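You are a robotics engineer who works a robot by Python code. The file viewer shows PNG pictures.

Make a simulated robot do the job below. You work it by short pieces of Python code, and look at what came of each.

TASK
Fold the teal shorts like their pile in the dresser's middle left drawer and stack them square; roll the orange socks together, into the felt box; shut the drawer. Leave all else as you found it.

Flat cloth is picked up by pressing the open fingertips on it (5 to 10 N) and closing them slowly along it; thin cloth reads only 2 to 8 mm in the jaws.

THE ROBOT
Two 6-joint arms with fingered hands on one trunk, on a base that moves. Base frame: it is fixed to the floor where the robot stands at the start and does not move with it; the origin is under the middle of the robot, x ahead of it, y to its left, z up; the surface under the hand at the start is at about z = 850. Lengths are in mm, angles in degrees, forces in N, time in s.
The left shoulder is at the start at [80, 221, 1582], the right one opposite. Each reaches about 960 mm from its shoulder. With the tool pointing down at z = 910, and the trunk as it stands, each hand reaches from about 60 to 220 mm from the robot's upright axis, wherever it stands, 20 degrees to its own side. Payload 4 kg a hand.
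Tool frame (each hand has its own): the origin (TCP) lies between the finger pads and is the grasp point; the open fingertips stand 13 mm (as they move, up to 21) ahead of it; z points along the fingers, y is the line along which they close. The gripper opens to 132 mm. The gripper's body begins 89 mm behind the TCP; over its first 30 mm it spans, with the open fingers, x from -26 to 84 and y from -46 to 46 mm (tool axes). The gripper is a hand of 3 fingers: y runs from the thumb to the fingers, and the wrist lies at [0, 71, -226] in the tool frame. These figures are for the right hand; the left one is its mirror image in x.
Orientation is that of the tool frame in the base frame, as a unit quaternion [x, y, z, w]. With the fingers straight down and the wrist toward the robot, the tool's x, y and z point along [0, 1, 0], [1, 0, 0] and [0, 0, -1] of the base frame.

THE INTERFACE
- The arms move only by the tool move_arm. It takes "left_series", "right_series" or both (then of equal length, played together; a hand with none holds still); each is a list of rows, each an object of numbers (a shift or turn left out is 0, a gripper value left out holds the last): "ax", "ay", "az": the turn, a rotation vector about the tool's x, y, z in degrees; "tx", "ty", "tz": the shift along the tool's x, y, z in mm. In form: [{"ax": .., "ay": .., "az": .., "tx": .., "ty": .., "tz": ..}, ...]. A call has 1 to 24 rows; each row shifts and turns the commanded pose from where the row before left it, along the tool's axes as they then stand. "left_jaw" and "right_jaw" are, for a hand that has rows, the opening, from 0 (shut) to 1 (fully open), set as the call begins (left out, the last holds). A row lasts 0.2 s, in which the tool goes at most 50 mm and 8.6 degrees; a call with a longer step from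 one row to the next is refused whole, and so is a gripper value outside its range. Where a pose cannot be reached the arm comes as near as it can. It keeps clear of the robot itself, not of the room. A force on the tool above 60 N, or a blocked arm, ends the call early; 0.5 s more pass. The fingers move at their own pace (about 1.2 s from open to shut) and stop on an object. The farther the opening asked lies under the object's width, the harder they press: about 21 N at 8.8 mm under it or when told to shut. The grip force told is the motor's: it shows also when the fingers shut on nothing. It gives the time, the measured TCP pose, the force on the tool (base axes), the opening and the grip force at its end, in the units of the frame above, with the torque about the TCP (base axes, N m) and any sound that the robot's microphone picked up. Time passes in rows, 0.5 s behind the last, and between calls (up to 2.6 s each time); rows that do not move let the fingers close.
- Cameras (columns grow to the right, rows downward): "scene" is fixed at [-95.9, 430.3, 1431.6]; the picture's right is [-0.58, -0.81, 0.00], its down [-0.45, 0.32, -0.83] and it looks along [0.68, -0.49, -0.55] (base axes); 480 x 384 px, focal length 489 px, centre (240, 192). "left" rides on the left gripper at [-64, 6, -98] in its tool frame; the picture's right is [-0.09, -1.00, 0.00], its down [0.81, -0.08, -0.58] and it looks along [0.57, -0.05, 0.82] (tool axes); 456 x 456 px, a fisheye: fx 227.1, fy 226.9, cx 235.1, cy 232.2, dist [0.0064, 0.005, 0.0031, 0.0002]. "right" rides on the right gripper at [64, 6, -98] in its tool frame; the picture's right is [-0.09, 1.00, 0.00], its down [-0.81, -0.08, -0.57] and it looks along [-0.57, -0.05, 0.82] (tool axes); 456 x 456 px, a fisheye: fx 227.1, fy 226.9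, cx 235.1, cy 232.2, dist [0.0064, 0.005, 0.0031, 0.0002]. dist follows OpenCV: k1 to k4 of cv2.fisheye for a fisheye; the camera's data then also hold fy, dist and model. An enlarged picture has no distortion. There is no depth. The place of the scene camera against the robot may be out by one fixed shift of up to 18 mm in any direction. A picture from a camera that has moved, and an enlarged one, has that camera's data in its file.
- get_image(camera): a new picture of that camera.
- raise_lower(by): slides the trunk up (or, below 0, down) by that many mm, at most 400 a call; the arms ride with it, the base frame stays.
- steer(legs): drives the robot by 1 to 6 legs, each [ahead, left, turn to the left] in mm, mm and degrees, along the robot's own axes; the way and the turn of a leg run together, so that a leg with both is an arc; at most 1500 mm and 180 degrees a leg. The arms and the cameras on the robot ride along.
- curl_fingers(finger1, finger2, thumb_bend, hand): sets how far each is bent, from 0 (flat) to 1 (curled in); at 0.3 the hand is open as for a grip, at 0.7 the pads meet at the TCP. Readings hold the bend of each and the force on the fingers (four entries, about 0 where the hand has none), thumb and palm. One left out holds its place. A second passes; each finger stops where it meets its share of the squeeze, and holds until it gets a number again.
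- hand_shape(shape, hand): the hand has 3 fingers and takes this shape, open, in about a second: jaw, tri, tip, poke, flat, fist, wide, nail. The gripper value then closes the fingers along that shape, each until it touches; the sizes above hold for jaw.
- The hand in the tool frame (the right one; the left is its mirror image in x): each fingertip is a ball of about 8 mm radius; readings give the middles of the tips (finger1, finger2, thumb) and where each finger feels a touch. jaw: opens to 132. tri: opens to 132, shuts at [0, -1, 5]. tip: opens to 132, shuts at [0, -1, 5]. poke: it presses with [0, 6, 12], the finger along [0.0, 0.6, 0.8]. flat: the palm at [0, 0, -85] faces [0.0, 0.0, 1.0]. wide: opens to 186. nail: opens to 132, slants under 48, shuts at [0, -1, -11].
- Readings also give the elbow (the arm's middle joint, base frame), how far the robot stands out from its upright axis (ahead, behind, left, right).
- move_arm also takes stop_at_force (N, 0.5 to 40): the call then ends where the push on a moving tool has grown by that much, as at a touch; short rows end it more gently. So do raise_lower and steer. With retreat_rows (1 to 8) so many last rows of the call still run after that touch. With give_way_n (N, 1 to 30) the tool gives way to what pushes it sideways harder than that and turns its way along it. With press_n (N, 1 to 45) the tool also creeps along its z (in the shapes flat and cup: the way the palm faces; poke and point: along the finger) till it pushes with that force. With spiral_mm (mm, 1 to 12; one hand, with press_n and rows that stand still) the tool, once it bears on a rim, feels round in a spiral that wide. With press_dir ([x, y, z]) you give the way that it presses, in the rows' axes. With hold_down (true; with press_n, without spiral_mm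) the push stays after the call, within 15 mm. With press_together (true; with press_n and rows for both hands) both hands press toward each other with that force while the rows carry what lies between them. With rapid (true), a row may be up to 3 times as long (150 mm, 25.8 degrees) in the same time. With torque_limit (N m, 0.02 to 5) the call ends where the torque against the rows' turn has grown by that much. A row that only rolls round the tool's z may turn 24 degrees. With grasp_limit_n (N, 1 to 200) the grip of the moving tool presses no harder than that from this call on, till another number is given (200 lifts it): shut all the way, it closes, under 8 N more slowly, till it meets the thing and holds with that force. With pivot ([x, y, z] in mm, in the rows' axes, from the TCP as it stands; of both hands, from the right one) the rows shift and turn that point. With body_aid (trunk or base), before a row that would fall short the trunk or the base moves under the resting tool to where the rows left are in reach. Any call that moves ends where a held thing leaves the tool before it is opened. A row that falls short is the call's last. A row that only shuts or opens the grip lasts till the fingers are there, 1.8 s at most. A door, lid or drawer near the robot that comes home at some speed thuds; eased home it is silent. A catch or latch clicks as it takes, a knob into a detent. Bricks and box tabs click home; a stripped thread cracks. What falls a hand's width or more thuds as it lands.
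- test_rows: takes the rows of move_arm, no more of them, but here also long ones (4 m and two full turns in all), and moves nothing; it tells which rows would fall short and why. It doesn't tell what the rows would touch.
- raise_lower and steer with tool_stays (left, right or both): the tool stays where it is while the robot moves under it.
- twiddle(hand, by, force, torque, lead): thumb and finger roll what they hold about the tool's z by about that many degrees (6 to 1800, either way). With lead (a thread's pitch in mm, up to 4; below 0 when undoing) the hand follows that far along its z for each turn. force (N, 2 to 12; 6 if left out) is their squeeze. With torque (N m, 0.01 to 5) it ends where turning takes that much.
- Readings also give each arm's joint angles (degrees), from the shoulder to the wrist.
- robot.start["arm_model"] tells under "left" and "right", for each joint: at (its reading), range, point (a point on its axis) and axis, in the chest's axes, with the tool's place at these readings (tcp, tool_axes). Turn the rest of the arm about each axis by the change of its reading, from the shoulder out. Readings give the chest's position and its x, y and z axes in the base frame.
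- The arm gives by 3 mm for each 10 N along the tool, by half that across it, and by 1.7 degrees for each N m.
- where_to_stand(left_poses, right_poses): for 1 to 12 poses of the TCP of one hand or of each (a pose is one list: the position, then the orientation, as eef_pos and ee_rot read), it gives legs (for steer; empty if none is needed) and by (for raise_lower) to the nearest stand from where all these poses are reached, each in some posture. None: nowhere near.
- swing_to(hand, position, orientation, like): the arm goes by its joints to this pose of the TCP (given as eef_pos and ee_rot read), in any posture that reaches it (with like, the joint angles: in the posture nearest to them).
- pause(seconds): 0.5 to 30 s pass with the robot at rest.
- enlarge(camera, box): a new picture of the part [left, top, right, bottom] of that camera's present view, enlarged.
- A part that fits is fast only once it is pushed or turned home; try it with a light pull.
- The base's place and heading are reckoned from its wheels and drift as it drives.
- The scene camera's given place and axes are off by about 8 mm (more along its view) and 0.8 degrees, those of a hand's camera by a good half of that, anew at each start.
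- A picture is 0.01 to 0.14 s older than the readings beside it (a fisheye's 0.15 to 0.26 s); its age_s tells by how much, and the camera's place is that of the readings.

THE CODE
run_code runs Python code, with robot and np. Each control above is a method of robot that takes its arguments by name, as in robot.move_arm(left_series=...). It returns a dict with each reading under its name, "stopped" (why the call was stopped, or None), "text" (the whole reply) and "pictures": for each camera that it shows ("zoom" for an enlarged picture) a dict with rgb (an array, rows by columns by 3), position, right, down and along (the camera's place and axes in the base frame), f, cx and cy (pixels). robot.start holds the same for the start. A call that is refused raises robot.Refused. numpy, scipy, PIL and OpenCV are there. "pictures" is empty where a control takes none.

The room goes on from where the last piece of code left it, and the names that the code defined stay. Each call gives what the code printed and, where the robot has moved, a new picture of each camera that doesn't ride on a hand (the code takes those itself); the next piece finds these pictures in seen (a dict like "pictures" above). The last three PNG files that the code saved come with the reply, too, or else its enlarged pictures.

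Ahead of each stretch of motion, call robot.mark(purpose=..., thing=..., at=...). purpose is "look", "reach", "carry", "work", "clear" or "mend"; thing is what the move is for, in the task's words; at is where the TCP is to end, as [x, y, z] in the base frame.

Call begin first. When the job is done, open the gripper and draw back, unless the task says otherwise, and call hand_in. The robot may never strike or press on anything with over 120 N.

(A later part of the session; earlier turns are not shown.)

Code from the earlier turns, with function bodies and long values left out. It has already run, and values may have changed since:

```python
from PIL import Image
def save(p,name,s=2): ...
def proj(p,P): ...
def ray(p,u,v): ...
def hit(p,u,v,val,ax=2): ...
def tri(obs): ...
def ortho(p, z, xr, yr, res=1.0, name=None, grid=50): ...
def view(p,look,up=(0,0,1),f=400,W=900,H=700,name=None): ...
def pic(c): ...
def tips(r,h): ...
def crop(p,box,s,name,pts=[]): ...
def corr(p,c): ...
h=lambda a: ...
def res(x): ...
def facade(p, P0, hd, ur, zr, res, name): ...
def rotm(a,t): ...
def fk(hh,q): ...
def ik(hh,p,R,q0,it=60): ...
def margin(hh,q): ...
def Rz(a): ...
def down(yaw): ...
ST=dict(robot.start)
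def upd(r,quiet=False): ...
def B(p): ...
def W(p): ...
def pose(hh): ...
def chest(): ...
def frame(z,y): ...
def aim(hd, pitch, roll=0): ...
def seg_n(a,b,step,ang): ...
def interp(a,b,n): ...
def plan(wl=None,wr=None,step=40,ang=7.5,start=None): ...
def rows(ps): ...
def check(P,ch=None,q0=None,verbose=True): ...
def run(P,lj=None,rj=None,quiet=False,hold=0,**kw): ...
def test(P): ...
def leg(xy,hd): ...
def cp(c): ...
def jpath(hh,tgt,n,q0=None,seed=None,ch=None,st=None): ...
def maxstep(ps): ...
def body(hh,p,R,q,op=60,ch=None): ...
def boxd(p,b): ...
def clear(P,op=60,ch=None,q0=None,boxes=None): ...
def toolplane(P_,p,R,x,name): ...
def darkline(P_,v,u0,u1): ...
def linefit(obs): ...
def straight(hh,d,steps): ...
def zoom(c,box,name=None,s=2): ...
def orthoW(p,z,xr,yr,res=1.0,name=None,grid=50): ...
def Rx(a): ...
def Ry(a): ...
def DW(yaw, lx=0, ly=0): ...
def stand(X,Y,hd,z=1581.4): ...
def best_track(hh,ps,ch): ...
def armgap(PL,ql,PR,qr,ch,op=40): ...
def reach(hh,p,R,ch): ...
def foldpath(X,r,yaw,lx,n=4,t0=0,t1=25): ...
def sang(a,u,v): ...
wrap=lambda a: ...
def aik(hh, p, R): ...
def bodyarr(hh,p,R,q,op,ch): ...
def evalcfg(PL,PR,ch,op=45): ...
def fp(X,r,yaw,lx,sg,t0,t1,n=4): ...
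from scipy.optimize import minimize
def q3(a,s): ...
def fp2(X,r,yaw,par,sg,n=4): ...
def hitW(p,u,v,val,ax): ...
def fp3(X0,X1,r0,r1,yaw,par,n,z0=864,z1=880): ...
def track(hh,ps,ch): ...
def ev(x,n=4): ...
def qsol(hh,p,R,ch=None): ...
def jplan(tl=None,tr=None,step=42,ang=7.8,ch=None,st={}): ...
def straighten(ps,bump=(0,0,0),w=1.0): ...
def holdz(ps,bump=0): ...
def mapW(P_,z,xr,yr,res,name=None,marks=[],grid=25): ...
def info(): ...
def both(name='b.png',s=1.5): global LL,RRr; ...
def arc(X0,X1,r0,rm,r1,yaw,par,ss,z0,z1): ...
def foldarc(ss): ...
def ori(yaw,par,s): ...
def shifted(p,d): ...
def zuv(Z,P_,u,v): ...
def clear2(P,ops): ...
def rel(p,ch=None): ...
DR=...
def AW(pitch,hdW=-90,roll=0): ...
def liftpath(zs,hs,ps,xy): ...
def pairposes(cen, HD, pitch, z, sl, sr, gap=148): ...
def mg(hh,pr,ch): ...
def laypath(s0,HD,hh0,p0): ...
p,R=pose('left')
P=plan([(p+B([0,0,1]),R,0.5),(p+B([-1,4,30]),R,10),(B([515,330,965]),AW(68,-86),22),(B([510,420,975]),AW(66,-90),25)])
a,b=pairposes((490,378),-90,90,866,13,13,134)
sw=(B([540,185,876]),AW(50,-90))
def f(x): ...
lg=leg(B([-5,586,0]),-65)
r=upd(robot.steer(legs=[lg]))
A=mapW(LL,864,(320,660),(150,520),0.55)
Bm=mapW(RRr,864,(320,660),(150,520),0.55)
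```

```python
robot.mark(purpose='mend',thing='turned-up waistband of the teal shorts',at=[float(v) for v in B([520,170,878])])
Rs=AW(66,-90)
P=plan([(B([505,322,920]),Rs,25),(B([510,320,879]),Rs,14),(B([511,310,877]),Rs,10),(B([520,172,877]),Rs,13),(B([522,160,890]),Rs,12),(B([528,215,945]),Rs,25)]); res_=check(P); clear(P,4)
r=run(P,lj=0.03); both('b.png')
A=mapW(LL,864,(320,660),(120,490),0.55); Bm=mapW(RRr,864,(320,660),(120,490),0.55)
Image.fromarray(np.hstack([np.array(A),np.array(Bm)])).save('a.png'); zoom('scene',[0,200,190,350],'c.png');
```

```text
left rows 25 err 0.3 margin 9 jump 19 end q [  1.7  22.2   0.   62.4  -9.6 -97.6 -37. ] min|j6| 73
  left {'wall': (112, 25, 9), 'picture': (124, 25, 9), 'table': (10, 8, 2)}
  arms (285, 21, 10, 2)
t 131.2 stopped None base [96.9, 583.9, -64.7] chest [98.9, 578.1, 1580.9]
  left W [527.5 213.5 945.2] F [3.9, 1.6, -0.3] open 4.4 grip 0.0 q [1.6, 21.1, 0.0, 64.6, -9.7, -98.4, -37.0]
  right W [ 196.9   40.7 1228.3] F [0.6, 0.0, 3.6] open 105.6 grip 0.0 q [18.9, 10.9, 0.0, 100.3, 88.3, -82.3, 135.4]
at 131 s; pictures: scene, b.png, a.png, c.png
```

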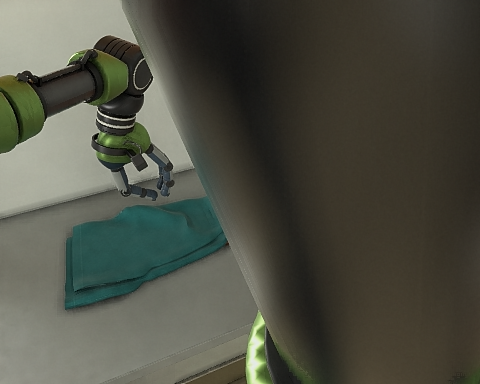

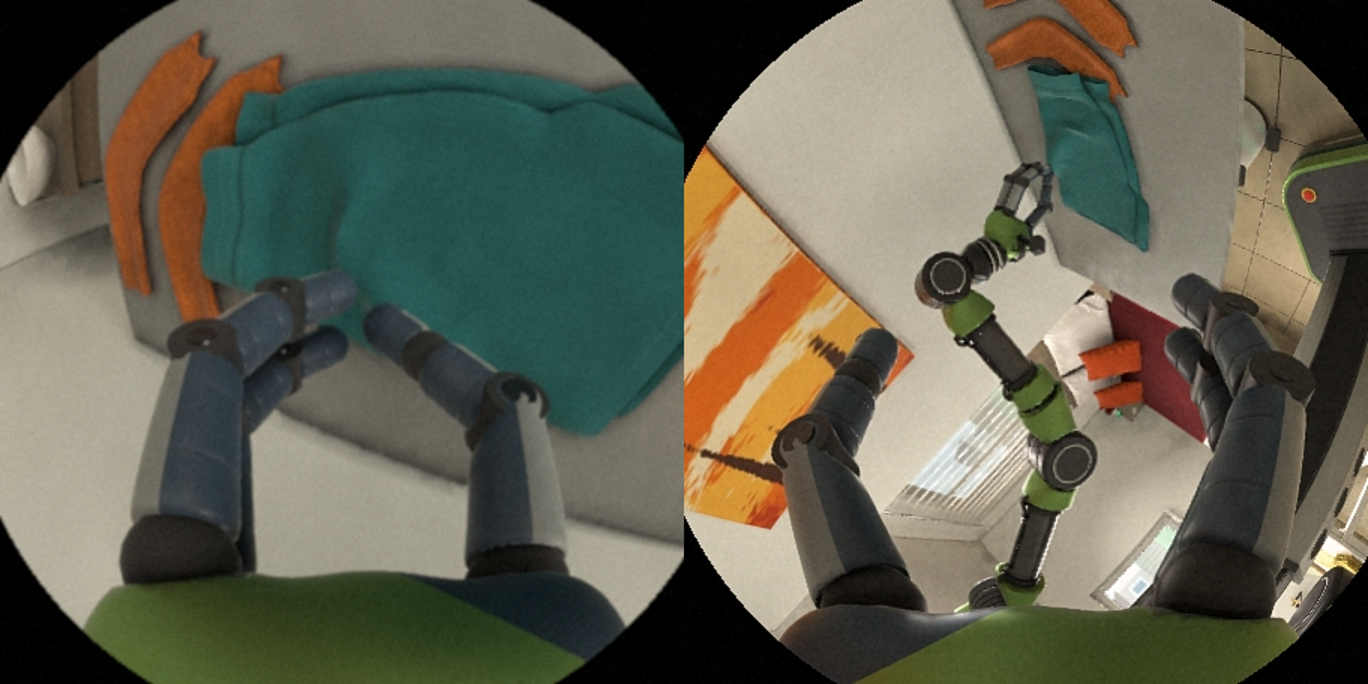

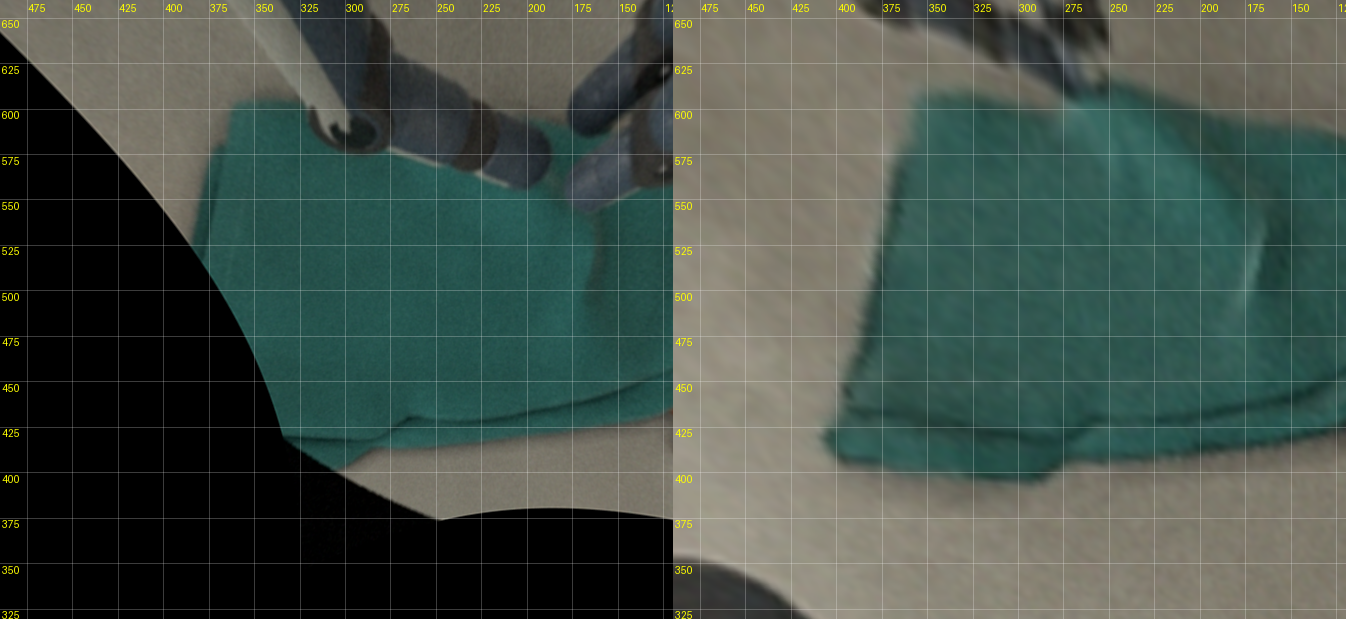

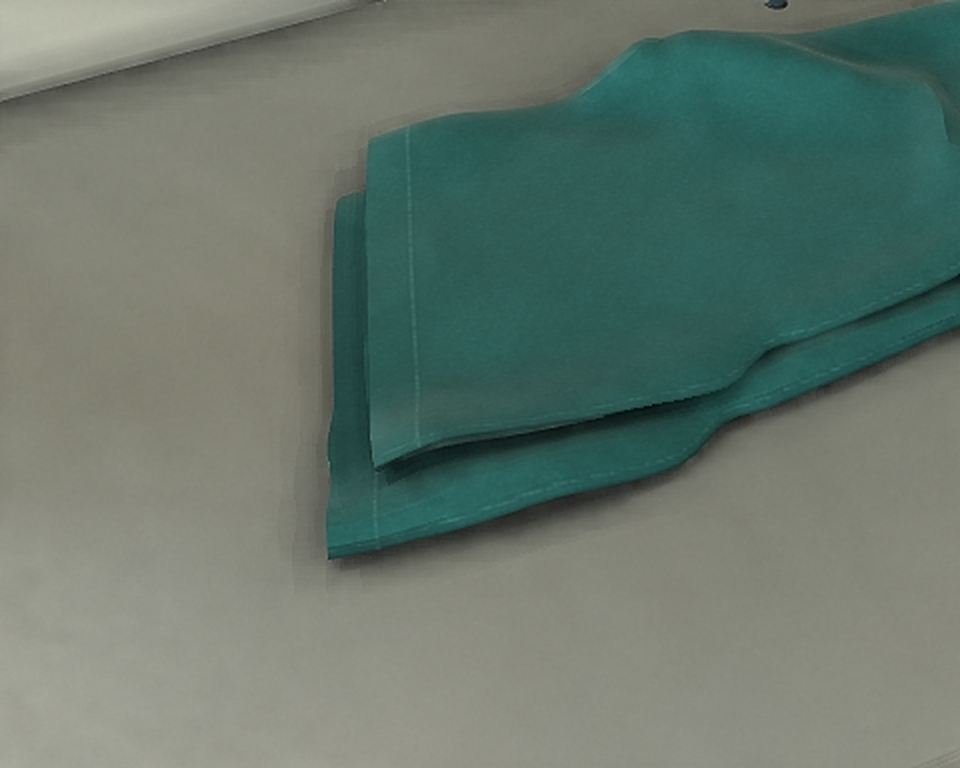

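```python
Sd=shifted(cp('scene'),[-7,-20,0])
A=mapW(LL,864,(360,640),(30,430),0.65); Bm=mapW(RRr,864,(360,640),(30,430),0.65); Cm=mapW(Sd,864,(360,640),(30,430),0.65)
Image.fromarray(np.vstack([np.hstack([np.array(A),np.array(Bm)]),np.hstack([np.array(Cm),np.array(Cm)*0])])).save('a.png')
ZR=zoom('right',[200,20,330,180],'b.png')
```

```text
at 131 s; pictures: a.png, b.png
```

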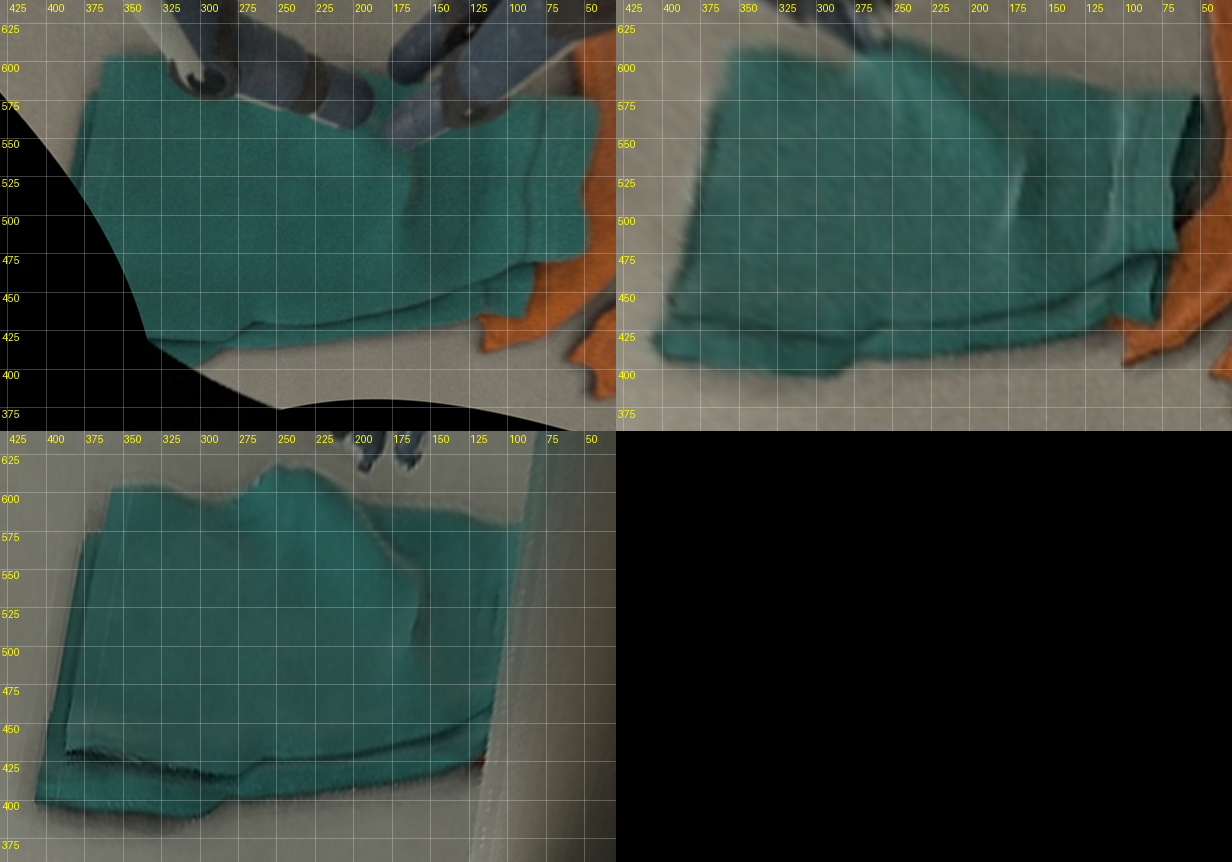

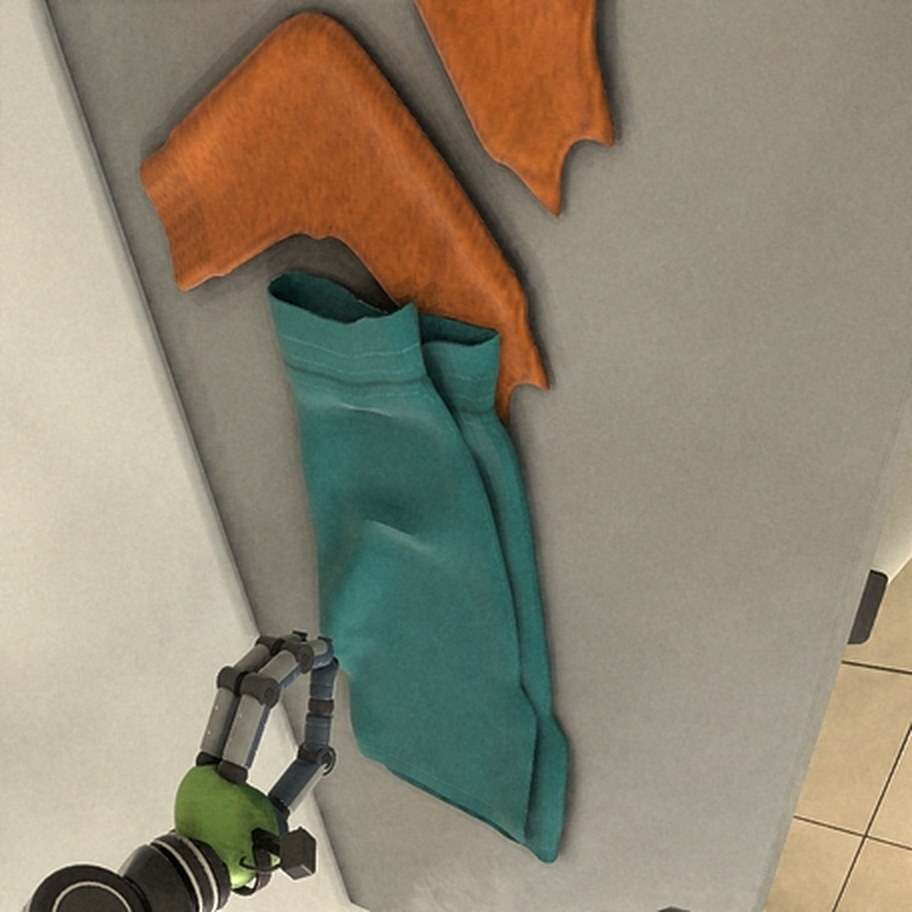

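```python
for sl,sr in [(16,16),(12,20)]:
  a,b=pairposes((507,259),-98,90,868,sl,sr,124)
  for x0 in [np.array([10,470,-55,1581.]),np.array([20,440,-65,1581.])]:
    def f(x):
        x=np.clip(x,[-200,400,-90,1581],[25,850,0,1581]); ch=stand(*x); return -min(mg('left',a,ch)[0],mg('right',b,ch)[0],mg('left',(a[0]-[0,0,3],a[1]),ch)[1][3]-8) +0.03*abs(x[2]+65)
    o=minimize(f,x0,method='Nelder-Mead',options=dict(maxfev=300,initial_simplex=np.vstack([x0,x0+np.diag([-30,-40,-8,-10])])))
    x=np.clip(o.x,[-200,400,-90,1581],[25,850,0,1581]); ch=stand(*x); print(sl,sr,x,round(-o.fun,1),mg('left',a,ch),mg('right',b,ch))
```

```text
16 16 [ -16.4  400.   -52.7 1581. ] 20.1 (np.float64(20.43187346479003), array([ 17. ,  30.9,   0. ,  30.6, -28.2, -94.6, -62. ])) (np.float64(20.43189035585044), array([-53.3,  35.4,   0. ,  22.4,  52.7, -49.6,  60.1]))
16 16 [ -16.4  400.   -52.7 1581. ] 20.1 (np.float64(20.431874613687725), array([ 17. ,  30.9,   0. ,  30.6, -28.2, -94.6, -62. ])) (np.float64(20.431876376268775), array([-53.3,  35.4,   0. ,  22.4,  52.7, -49.6,  60.1]))
12 20 [  -5.5  400.   -45.6 1581. ] 20.5 (np.float64(21.098094072652884), array([  6.5,  31. ,   0. ,  31.2, -28. , -93.9, -57.2])) (np.float64(46.137262004369234), array([-48.2,  19.9,   0. ,  48.1,  47.9, -52. ,  68.1]))
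12 20 [ -29.7  400.   -51.4 1581. ] 21.6 (np.float64(22.055881633441757), array([ 15.4,  30.5,   0. ,  32.1, -29.6, -92.9, -59.8])) (np.float64(22.05588631481703), array([-52.6,  34. ,   0. ,  24.1,  54.7, -46.7,  56.7]))
at 131 s; pictures: none, as the robot has not moved
```

```python
robot.mark(purpose='reach',thing='teal shorts at the crotch line',at=[float(v) for v in B([568,250,868])])
lg=leg(B([-14,404,0]),-59.5); print(lg)
r=upd(robot.steer(legs=[lg])); print(W(r['robot x, y, heading'][:2]+[0])); both('b.png')
A=mapW(LL,864,(360,640),(30,430),0.65); Bm=mapW(RRr,864,(360,640),(30,430),0.65)
Image.fromarray(np.hstack([np.array(A),np.array(Bm)])).save('a.png')
for sl,sr in [(13,19),(10,16)]:
    a,b=pairposes((507,259),-98,84,905,sl,sr,124)
    P=jplan(a,b); P['left']=straighten(P['left'],(0,0,5)); P['right']=straighten(P['right'],(0,0,0),0.5); check(P); clear(P,50); print(robot.test_rows(left_series=rows(P['left'])[:24],right_series=rows(P['right'])[:24])['text'][:400])
```

```text
[143.34758148586334, -121.778854929293, 5.200000000000003]
t 133.9 stopped None base [57.1, 401.7, -59.7] chest [58.6, 398.6, 1580.9]
  left W [550.6  79.1 945.5] F [3.9, 1.8, -0.5] open 4.4 grip 0.0 q [1.6, 21.1, 0.0, 64.6, -9.8, -98.4, -37.0]
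  right W [ 237.  -122.9 1228.7] F [0.6, 0.2, 4.1] open 105.6 grip 0.0 q [18.9, 10.8, 0.0, 100.3, 88.3, -82.3, 135.4]
[-13.5 405.5   0. ]
  left rows 18 err 0.2 margin 12 jump 2 end q [  14.2   22.2    0.    54.   -25.3 -102.1  -67.4] min|j6| 98
  right rows 18 err 0.0 margin 34 jump 6 end q [-53.   22.5   0.   52.5  37.  -56.9  77.8] min|j6| 57
  left {'wall': (28, 18, 9), 'picture': (101, 7, 9), 'table': (39, 18, 2)}
  right {'wall': (198, 18, 7), 'picture': (285, 13, 7), 'table': (39, 18, 2)}
  arms (-4, 18, 7, 7)
every row is in reach
left fingertips at the last pose, as now bent (base frame): [[588.0, 142.0, 904.0], [610.0, 134.0, 898.0], [606.0, 158.0, 900.0]]
right fingertips at the last pose, as now bent (base frame): [[480.0, 124.0, 909.0], [457.0, 130.0, 902.0], [505.0, 242.0, 894.0]]
  left rows 18 err 0.2 margin 12 jump 2 end q [  13.6   19.9    0.    57.9  -26.1 -101.7  -65.9] min|j6| 98
  right rows 18 err 0.0 margin 34 jump 6 end q [-52.8  24.6   0.   49.7  36.8 -58.8  79.4] min|j6| 59
  left {'wall': (39, 18, 9), 'picture': (104, 6, 9), 'table': (39, 18, 2)}
  right {'wall': (192, 18, 7), 'picture': (279, 17, 9), 'table': (39, 18, 2)}
  arms (-17, 18, 7, 7)
every row is in reach
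left fingertips at the last pose, as now bent (base frame): [[588.0, 142.0, 903.0], [610.0, 134.0, 899.0], [606.0, 158.0, 900.0]]
right fingertips at the last pose, as now bent (base frame): [[479.0, 124.0, 908.0], [457.0, 130.0, 903.0], [505.0, 242.0, 894.0]]
at 134 s; pictures: scene, b.png, a.png
```

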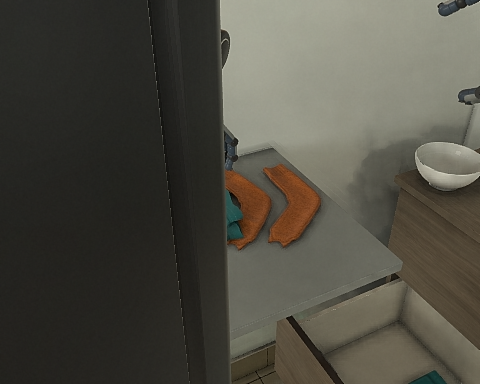

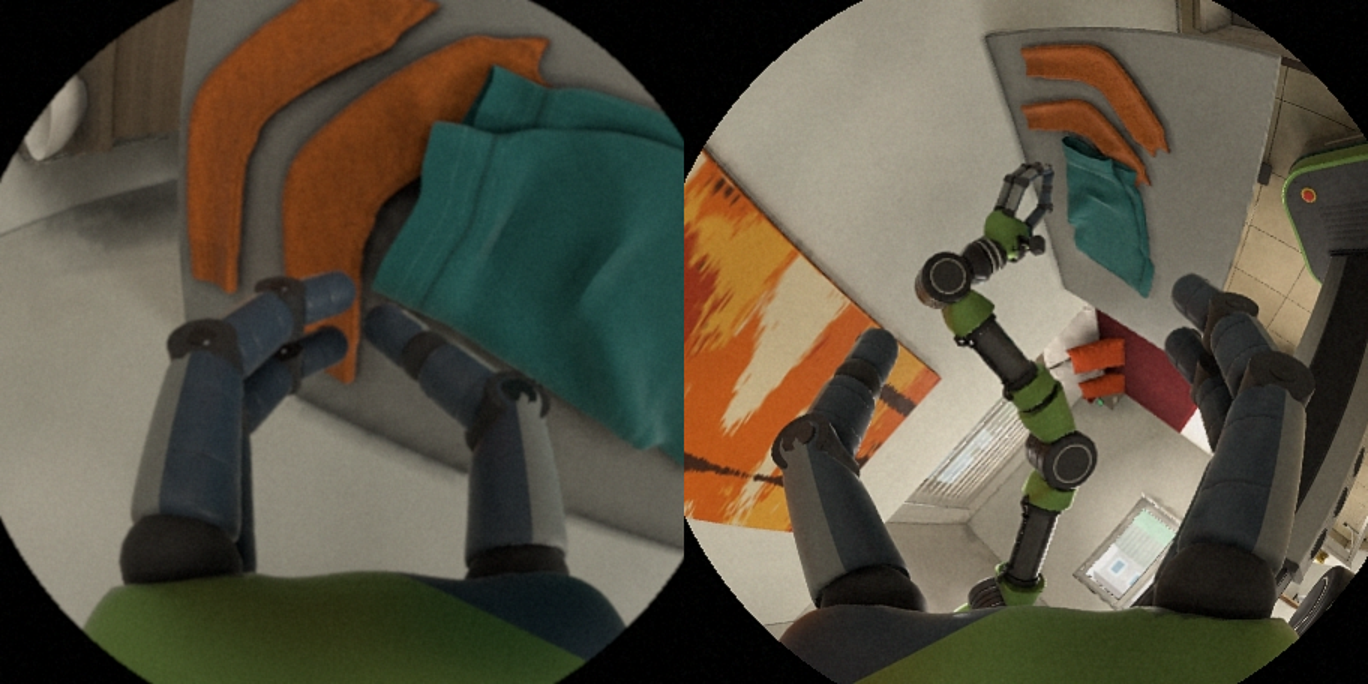

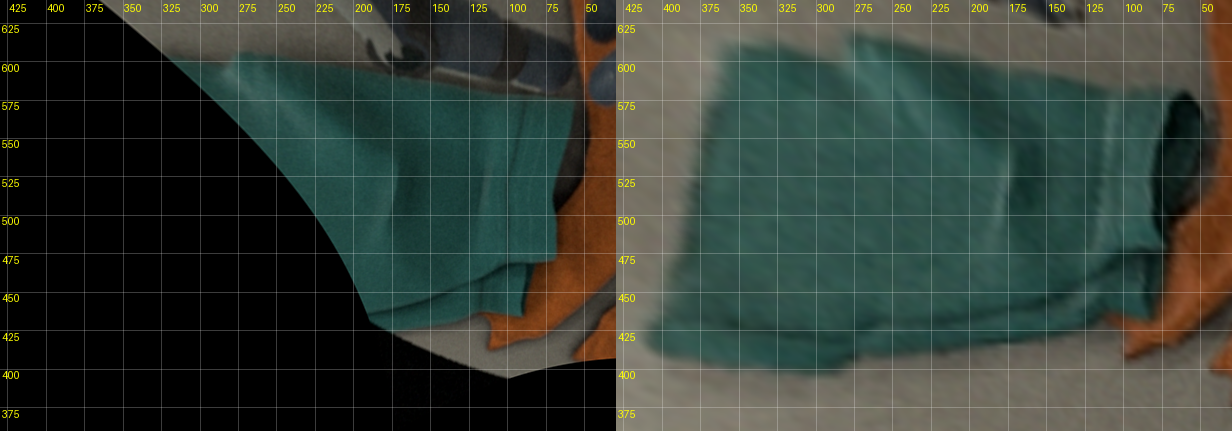

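```python
a,b=pairposes((507,259),-98,85,915,13,18,128)
P=jplan(a,b); P['left']=straighten(P['left'],(0,0,5)); P['right']=straighten(P['right'],(-15,0,0),0.5); check(P); clear(P,54)
r=run(P,lj=56/132,rj=56/132); both('b.png')
mk=list(W(tips(ST,'left')))+list(W(tips(ST,'right'))); print(np.array(mk))
A=mapW(LL,864,(360,640),(100,430),0.5,marks=mk); Bm=mapW(RRr,864,(360,640),(100,430),0.5,marks=mk)
Image.fromarray(np.hstack([np.array(A),np.array(Bm)])).save('a.png')
```

```text
left rows 18 err 0.2 margin 10 jump 2 end q [  13.9   22.3    0.    55.5  -26.2 -104.1  -67.9] min|j6| 98
  right rows 18 err 0.0 margin 33 jump 6 end q [-52.5  21.9   0.   55.3  37.3 -59.7  79.3] min|j6| 60
  left {'wall': (26, 18, 9), 'picture': (96, 9, 9), 'table': (49, 18, 2)}
  right {'wall': (198, 18, 7), 'picture': (285, 18, 9), 'table': (49, 18, 2)}
  arms (-2, 18, 7, 7)
t 138.4 stopped None base [57.1, 401.7, -59.7] chest [60.5, 398.7, 1580.9]
  left W [571.4 250.2 914.9] F [5.1, 2.4, -0.6] open 55.7 grip 0.0 q [13.9, 21.5, 0.0, 57.2, -26.3, -104.9, -68.3]
  right W [445.  267.4 914.4] F [-1.1, -1.0, 1.1] open 55.4 grip 0.0 q [-52.7, 21.2, 0.0, 56.6, 36.9, -59.9, 79.8]
[[553.3 216.2 915.8]
 [576.2 212.2 910.4]
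 [575.9 286.2 907.9]
 [452.3 230.5 917. ]
 [430.4 232.9 908.3]
 [451.5 303.5 907.1]]
at 138 s; pictures: scene, b.png, a.png
```

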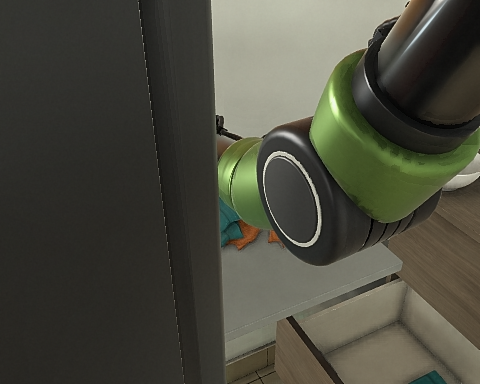

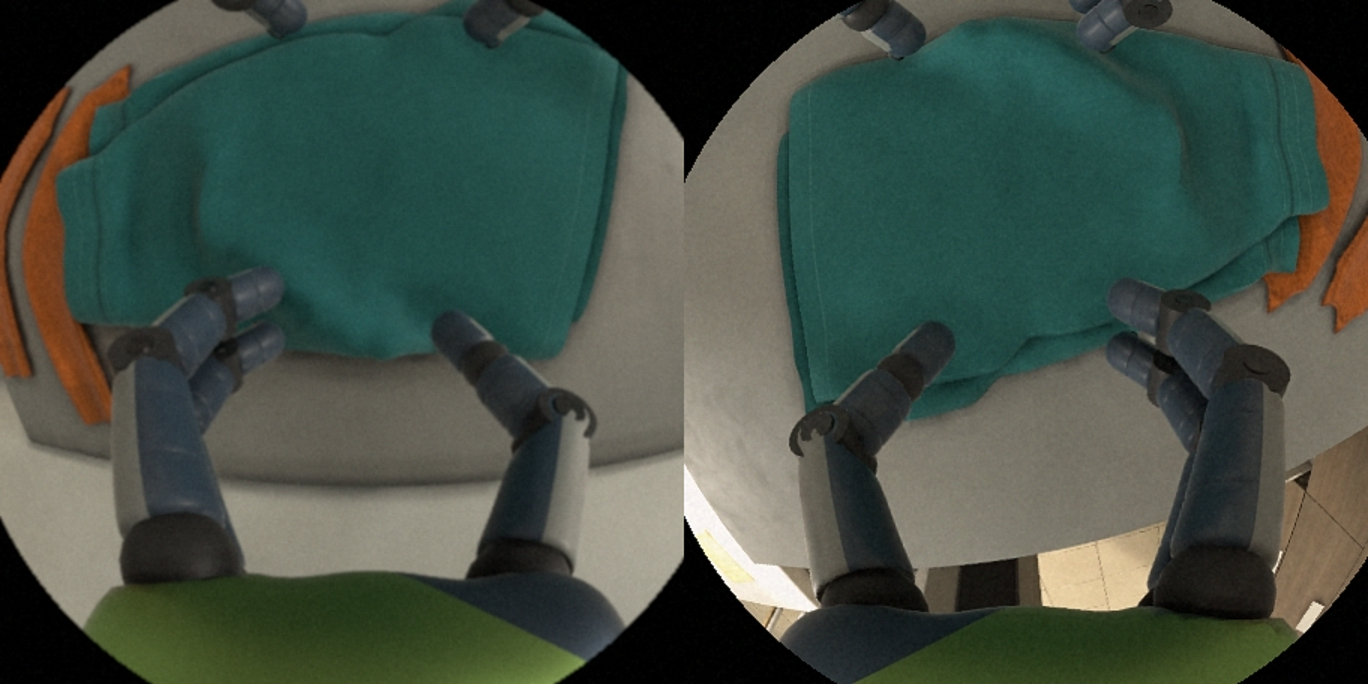

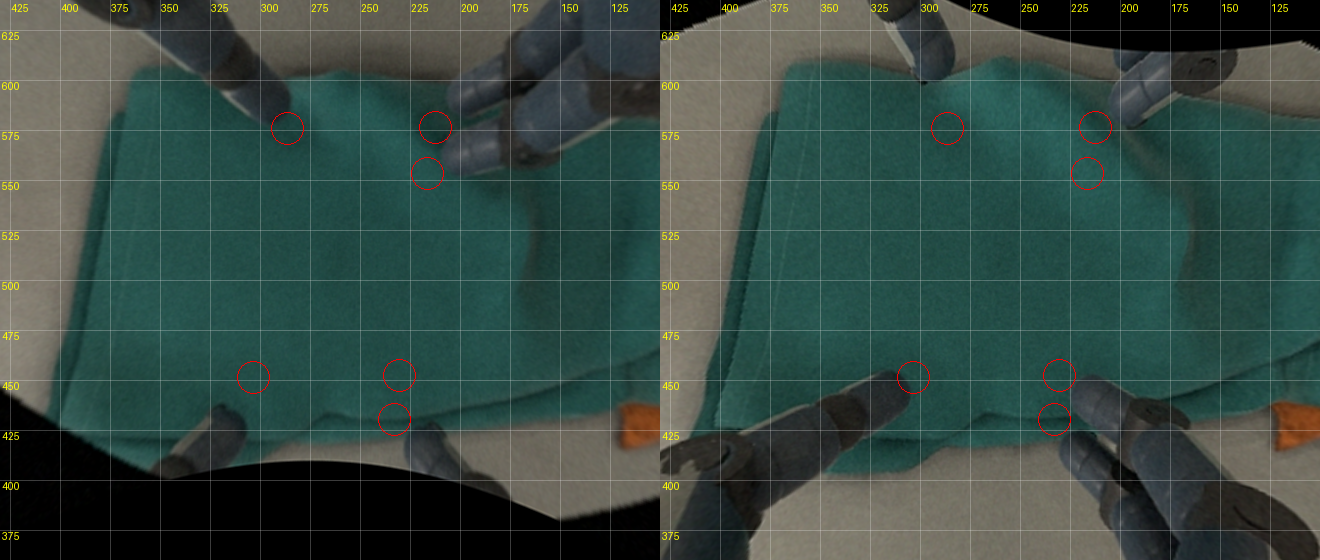

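```python
FL0=np.array(ST['left_force']);FR0=np.array(ST['right_force'])
RLg=AW(87,-98)@Ry(-13); RRg=AW(86,-98)@Ry(20)
P=plan([(B([574,251,884]),RLg,14),(B([574,251,873]),RLg,6)],[(B([454,269,885]),RRg,14),(B([454,269,875]),RRg,6)]); check(P); clear2(P,(56,56))
r=run(P,quiet=True); info()
dl=RLg.T@np.array([0,0,-1.]); dr=RRg.T@np.array([0,0,-1.]); print(dl,dr)
r=upd(robot.move_arm(left_series=[{'tx':0}]*9,right_series=[{'tx':0}]*9,press_n=9)); info()
print(W(tips(ST,'left')),W(tips(ST,'right'))); both('b.png')
```

```text
left rows 5 err 0.2 margin 13 jump 5 end q [ 13.3  28.4   0.   37.8 -26.8 -94.9 -62. ] min|j6| 95
  right rows 5 err 0.2 margin 38 jump 4 end q [-52.3  26.8   0.   39.5  44.1 -50.1  68.4] min|j6| 50
  arm gap (-4, 2, 7, 7)  wall 24.0
  dF L [-0.   0.1  0.3] R [ 0.3 -0.4  0.2] fingers [0.0, 0.1, 0.0, 0.0, 0.1, 0.0] [0.0, 0.0, 0.0, 0.0, 0.0, 0.0]
[ 0.2 -0.1  1. ] [-0.3 -0.1  0.9]
t 142.2 stopped None base [57.1, 401.7, -59.7] chest [58.9, 399.7, 1581.0]
  left W [573.  250.4 867.9] F [7.8, 2.9, 8.0] open 55.2 grip 0.1 q [13.1, 27.8, 0.0, 38.0, -26.9, -94.4, -61.6]
  right W [455.9 267.5 869.1] F [-2.6, -0.3, 8.0] open 56.1 grip 0.1 q [-52.2, 27.7, 0.0, 37.0, 45.3, -48.8, 66.6]
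  dF L [2.6 1.  8.6] R [-1.6  0.4  6.9] fingers [0.0, 0.0, 0.0, 0.0, 0.0, 0.0] [0.0, 0.0, 0.1, 0.0, 0.0, 0.0]
[[554.8 216.4 867.4]
 [577.9 212.5 862.3]
 [577.7 286.6 862.1]] [[463.1 230.5 871.4]
 [441.5 232.6 863.1]
 [462.5 303.7 862.6]]
at 142 s; pictures: scene, b.png
```

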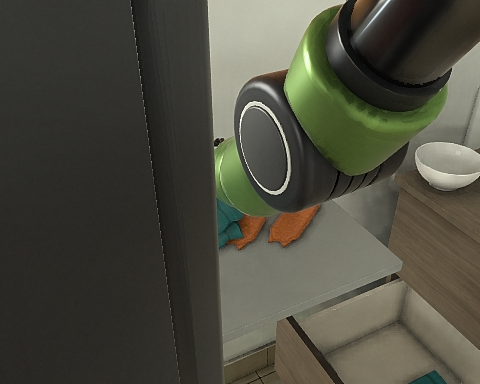

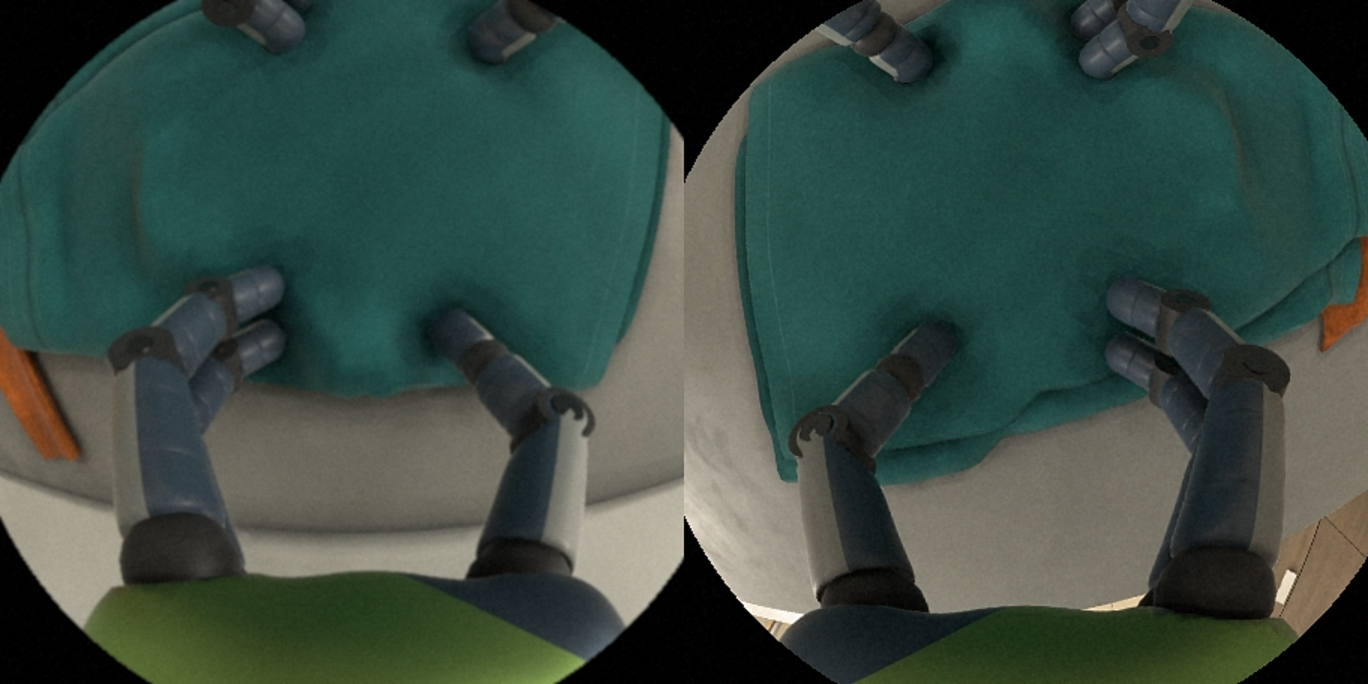

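```python
robot.mark(purpose='work',thing='pinch up the crosswise fold of the teal shorts',at=[float(v) for v in B([573,250,868])])
r=upd(robot.move_arm(left_series=[{'tx':0}]*9,right_series=[{'tx':0}]*9,press_n=9,left_jaw=0,right_jaw=0,grasp_limit_n=6)); info()
r=upd(robot.move_arm(left_series=[{'tx':0}]*2,right_series=[{'tx':0}]*2,left_jaw=0,right_jaw=0,grasp_limit_n=200)); info()
print(ST['left_fingertips'],ST['right_fingertips']); both('b.png')
```

```text
t 144.7 stopped None base [57.1, 401.7, -59.7] chest [58.6, 399.6, 1580.9]
  left W [572.4 249.6 867.2] F [4.7, 1.4, 9.0] open 13.3 grip 6.1 q [13.3, 27.6, 0.0, 38.3, -26.4, -94.1, -61.8]
  right W [457.8 267.  869.6] F [-1.2, -1.1, 9.4] open 9.9 grip 4.4 q [-52.4, 28.1, 0.0, 36.4, 44.9, -48.4, 66.8]
  dF L [-0.2 -1.1  9.6] R [-0.1 -0.1  8.3] fingers [0.0, 0.0, 0.0, 0.0, 0.0, 0.0] [0.0, 0.1, 0.0, 0.0, 0.0, 0.0]
t 145.4 stopped None base [57.1, 401.7, -59.7] chest [59.0, 398.9, 1580.9]
  left W [571.9 249.3 866.6] F [3.6, 1.4, 8.8] open 11.5 grip 21.3 q [13.3, 27.5, 0.0, 38.4, -26.4, -94.2, -61.9]
  right W [457.9 266.  868.5] F [0.5, -2.1, 5.9] open 9.4 grip 20.8 q [-52.4, 28.2, 0.0, 36.1, 44.9, -48.2, 66.7]
  dF L [-1.3 -1.2  9.4] R [ 1.8 -0.8  4.8] fingers [0.0, 0.0, 0.0, 0.1, 0.0, 0.0] [0.0, 0.1, 0.0, 0.1, 0.0, 0.0]
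[[-11.7, 12.0, 6.4], [11.9, 22.8, 3.6], [0.0, -4.9, 1.7]] [[12.7, 7.9, 6.2], [-12.0, 16.9, 2.6], [-0.3, -8.9, 2.5]]
at 146 s; pictures: scene, b.png
```

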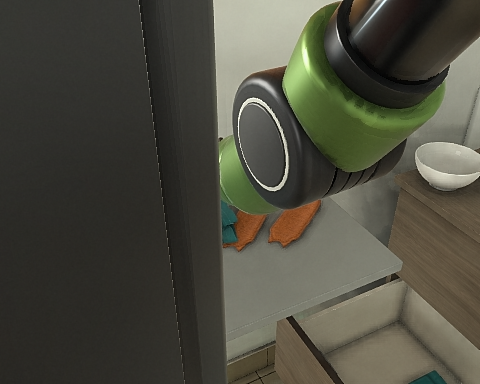

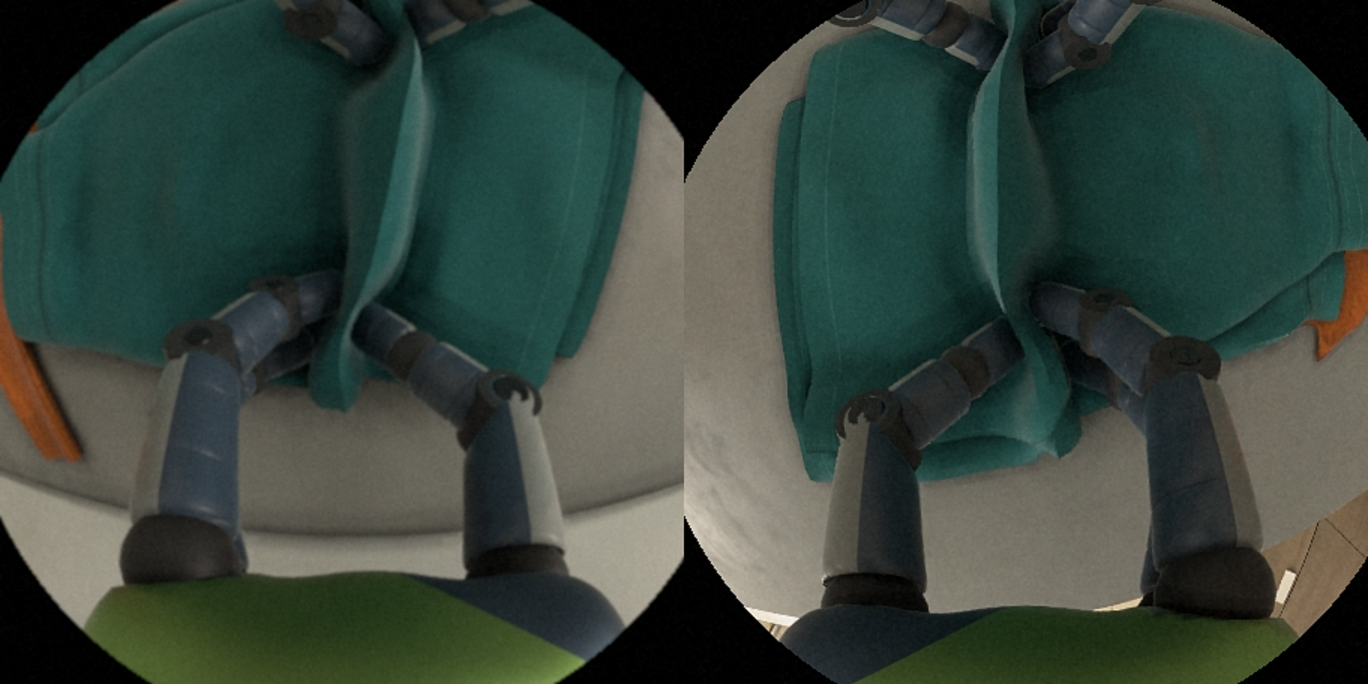

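```python
pl,Rl=pose('left');pr,Rr=pose('right')
PC=(pl+pr)/2+np.array([0,0,-1.0]); RC=AW(87,-98.2)
OFF={'left':(RC.T@(pl-(pl+pr)/2),RC.T@Rl),'right':(RC.T@(pr-(pl+pr)/2),RC.T@Rr)}; print(W(PC),OFF['left'][0],OFF['right'][0])
def pair(cen,pitch,HD=-90):
    R=AW(pitch,HD); return {k:(B(cen)+R@v[0],R@v[1]) for k,v in OFF.items()}
def pplan(ws,ang=7,start=None):
    return plan([pair(*w[:3])['left']+(w[3],) for w in ws],[pair(*w[:3])['right']+(w[3],) for w in ws],ang=ang,start=start)
XC=196
way=[((70,-240,560),35),((XC,-300,520),32),((XC,-356,490),30),((XC,-290,420),50),((XC,-215,347),62),((XC,-200,420),55)]
def evd(x,pr_=False):
    ch=stand(*x); ms=[];tb=[];fr=[]
    for cen,pt in way:
        for k,v in pair(cen,pt).items():
            m,q=mg(k,v,ch); ms.append(m); bb=body(k,*v,q,10,ch)
            tb.append(min(boxd(W(a),DR['table'])-r for a,r in bb)); fr.append(min(boxd(W(a),DR['front'])-r for a,r in bb))
    # the whole left arm passes the shelf's level in the descent pose
    v=pair(*way[0])['left']; bb=body('left',*v,mg('left',v,ch)[1],10,ch); dsc=min(boxd(np.r_[W(a)[:2],835],DR['table'])-r for a,r in bb)
    if pr_: print(np.array(x),'m',np.round(ms),'table',min(tb).round(),'front',min(fr).round(),'descent',round(dsc))
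    return min(min(ms),min(tb)/2.5,min(fr)/2,dsc/2.5)
for x0 in [np.array([-110,360,-80,1000.]),np.array([-90,380,-70,1000.])]:
    cl=lambda x:np.clip(x,[-300,345+abs(np.sin(np.radians(2*x[2])))*55,-110,850],[0,600,-40,1300])
    o=minimize(lambda x:-evd(cl(x)),x0,method='Nelder-Mead',options=dict(maxfev=250,initial_simplex=np.vstack([x0,x0+np.diag([-30,20,-8,-30])]))); evd(cl(o.x),True)
```

```text
[514.9 257.7 866.5] [57.6  0.1  1. ] [-57.6  -0.1  -1. ]
[-110.   363.8  -80.  1000. ] m [15. 22. 26. 41. 39. 49. 25. 41. 22. 30. 13. 33.] table 21.0 front 26.0 descent 8
[-105.   374.1  -74.   985. ] m [14. 19. 27. 36. 41. 48. 27. 37. 24. 37. 13. 28.] table 10.0 front 26.0 descent 8
at 146 s; pictures: none, as the robot has not moved
```

```python
DST=(-140,360,-82,1000); way[0]=((40,-240,560),35); evd(DST,True)
chD=stand(*DST); relc=chD[1].T@(B([40,-240,560])-chD[0]); print(relc)
cW=W(rel(relc)); hW=ST['robot x, y, heading'][2]+10-8; print(cW,hW)
ws=[((514.9,257.7,876),86,-98,5),((514,256,930),74,-98,16),((511,240,1000),56,-97,20),((505,215,1070),42,-94,20)]
P=pplan(ws); q1=check(P); clear(P,10); test(P)
robot.mark(purpose='carry',thing='teal shorts, to their pile',at=[float(v) for v in B([254,-215,347])])
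r=run(P); info(); both('b.png'); save(cp('scene'),'a.png')
```

```text
[-140  360  -82 1000] m [14. 23. 25. 44. 38. 36. 25. 24. 22. -0. 12. 36.] table 40.0 front 26.0 descent 38
[ 614.2   94.7 -440. ]
[ 457.6   -3.8 1139.8] -57.7
  left rows 14 err 0.3 margin 4 jump 8 end q [  28.3   10.5    0.    93.8   11.1 -111.2  -78.1] min|j6| 93
  right rows 14 err 0.2 margin 29 jump 6 end q [-64.8  23.4   0.   74.5 -11.8 -85.8  94.4] min|j6| 48
  left {'wall': (14, 10, 9), 'picture': (-2, 14, 9), 'table': (1, 0, 0)}
  right {'wall': (185, 7, 7), 'picture': (212, 14, 7), 'table': (2, 0, 1)}
  arms (-37, 10, 12, 9)
right hand would fall short: row 8, 9 (row 8: the arm would meet the other arm; short by 4.0 mm and 1.0 degrees; the last pose is in reach with the trunk moved by -200.0 mm; with body_aid the robot looks for a place from which the rows are in reach)
left fingertips at the last pose, as now bent (base frame): [[574.0, 102.0, 1074.0], [595.0, 87.0, 1080.0], [589.0, 111.0, 1062.0]]
right fingertips at the last pose, as now bent (base frame): [[490.0, 130.0, 1073.0], [464.0, 126.0, 1076.0], [480.0, 143.0, 1060.0]]
t 148.1 stopped None base [57.1, 401.7, -59.7] chest [60.6, 399.3, 1580.9]
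  left W [568.6 240.4 962. ] F [2.5, 3.3, -1.3] open 8.3 grip 20.4 q [21.2, 13.9, 0.0, 76.9, -11.5, -105.6, -77.5]
  right W [454.6 257.9 959.1] F [-0.1, -2.2, 0.3] open 9.4 grip 21.0 q [-60.1, 22.7, 0.0, 62.3, 11.7, -65.5, 93.7]
  dF L [-2.7  0.4 -0.7] R [ 1.2 -1.  -0.8] fingers [0.1, 0.0, 0.0, 0.0, 0.0, 0.0] [0.1, 0.0, 0.1, 0.1, 0.1, 0.1]
at 148 s; pictures: scene, b.png, a.png
```

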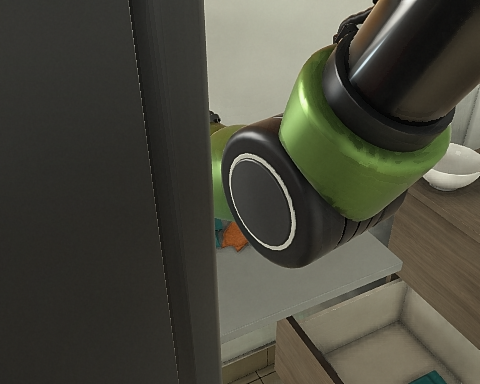

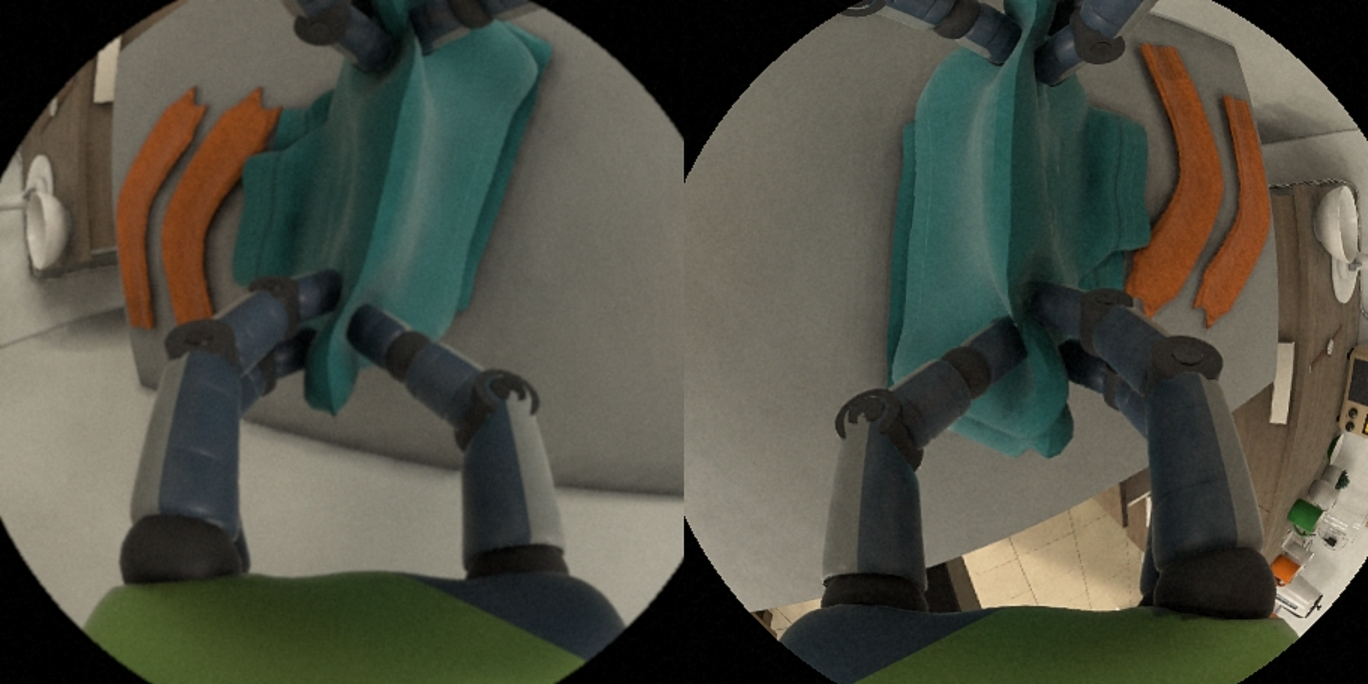

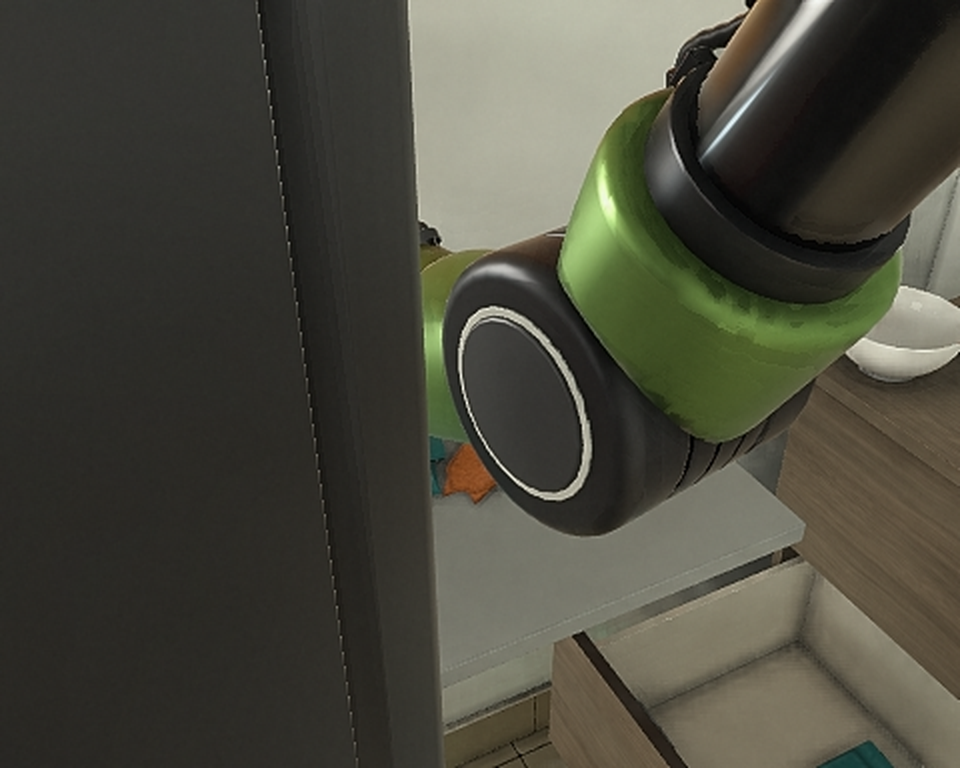

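```python
def ok(P):
    a={k+'_series':rows(v)[:24] for k,v in P.items()}
    t=robot.test_rows(**a)['text']; good=t.startswith('every row is in reach')
    if not good: print('TEST:',t[:350])
    return good
for ws in [[((500,235,990),60,-90,20),((475,190,1050),48,-78,22),((462,100,1110),38,-66,26),(cW,35,hW,26)],
           [((492,240,985),62,-88,20),((455,195,1045),48,-74,22),((450,100,1110),38,-64,26),(cW,35,hW,26)]]:
    P=pplan(ws); check(P); clear(P,10); print(ok(P))
```

```text
left rows 17 err 0.0 margin 4 jump 5 end q [  -0.     7.5    0.   107.    11.9 -101.   -13.8] min|j6| 101
  right rows 17 err 0.1 margin 23 jump 5 end q [-27.6   9.9   0.  102.9   4.3 -92.3  21.3] min|j6| 65
  left {'wall': (18, 0, 9), 'picture': (41, 4, 9), 'table': (94, 0, 2)}
  right {'wall': (186, 0, 7), 'picture': (253, 0, 9), 'table': (91, 0, 2)}
  arms (-17, 0, 12, 9)
True
  left rows 17 err 0.0 margin 4 jump 5 end q [  -0.     7.5    0.   107.    11.9 -101.   -13.8] min|j6| 101
  right rows 17 err 0.1 margin 23 jump 7 end q [-27.6   9.9   0.  102.9   4.3 -92.3  21.3] min|j6| 65
  left {'wall': (18, 0, 9), 'picture': (51, 1, 9), 'table': (94, 0, 2)}
  right {'wall': (186, 0, 7), 'picture': (253, 0, 9), 'table': (91, 0, 2)}
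  arms (-17, 0, 12, 9)
True
at 148 s; pictures: scene
```

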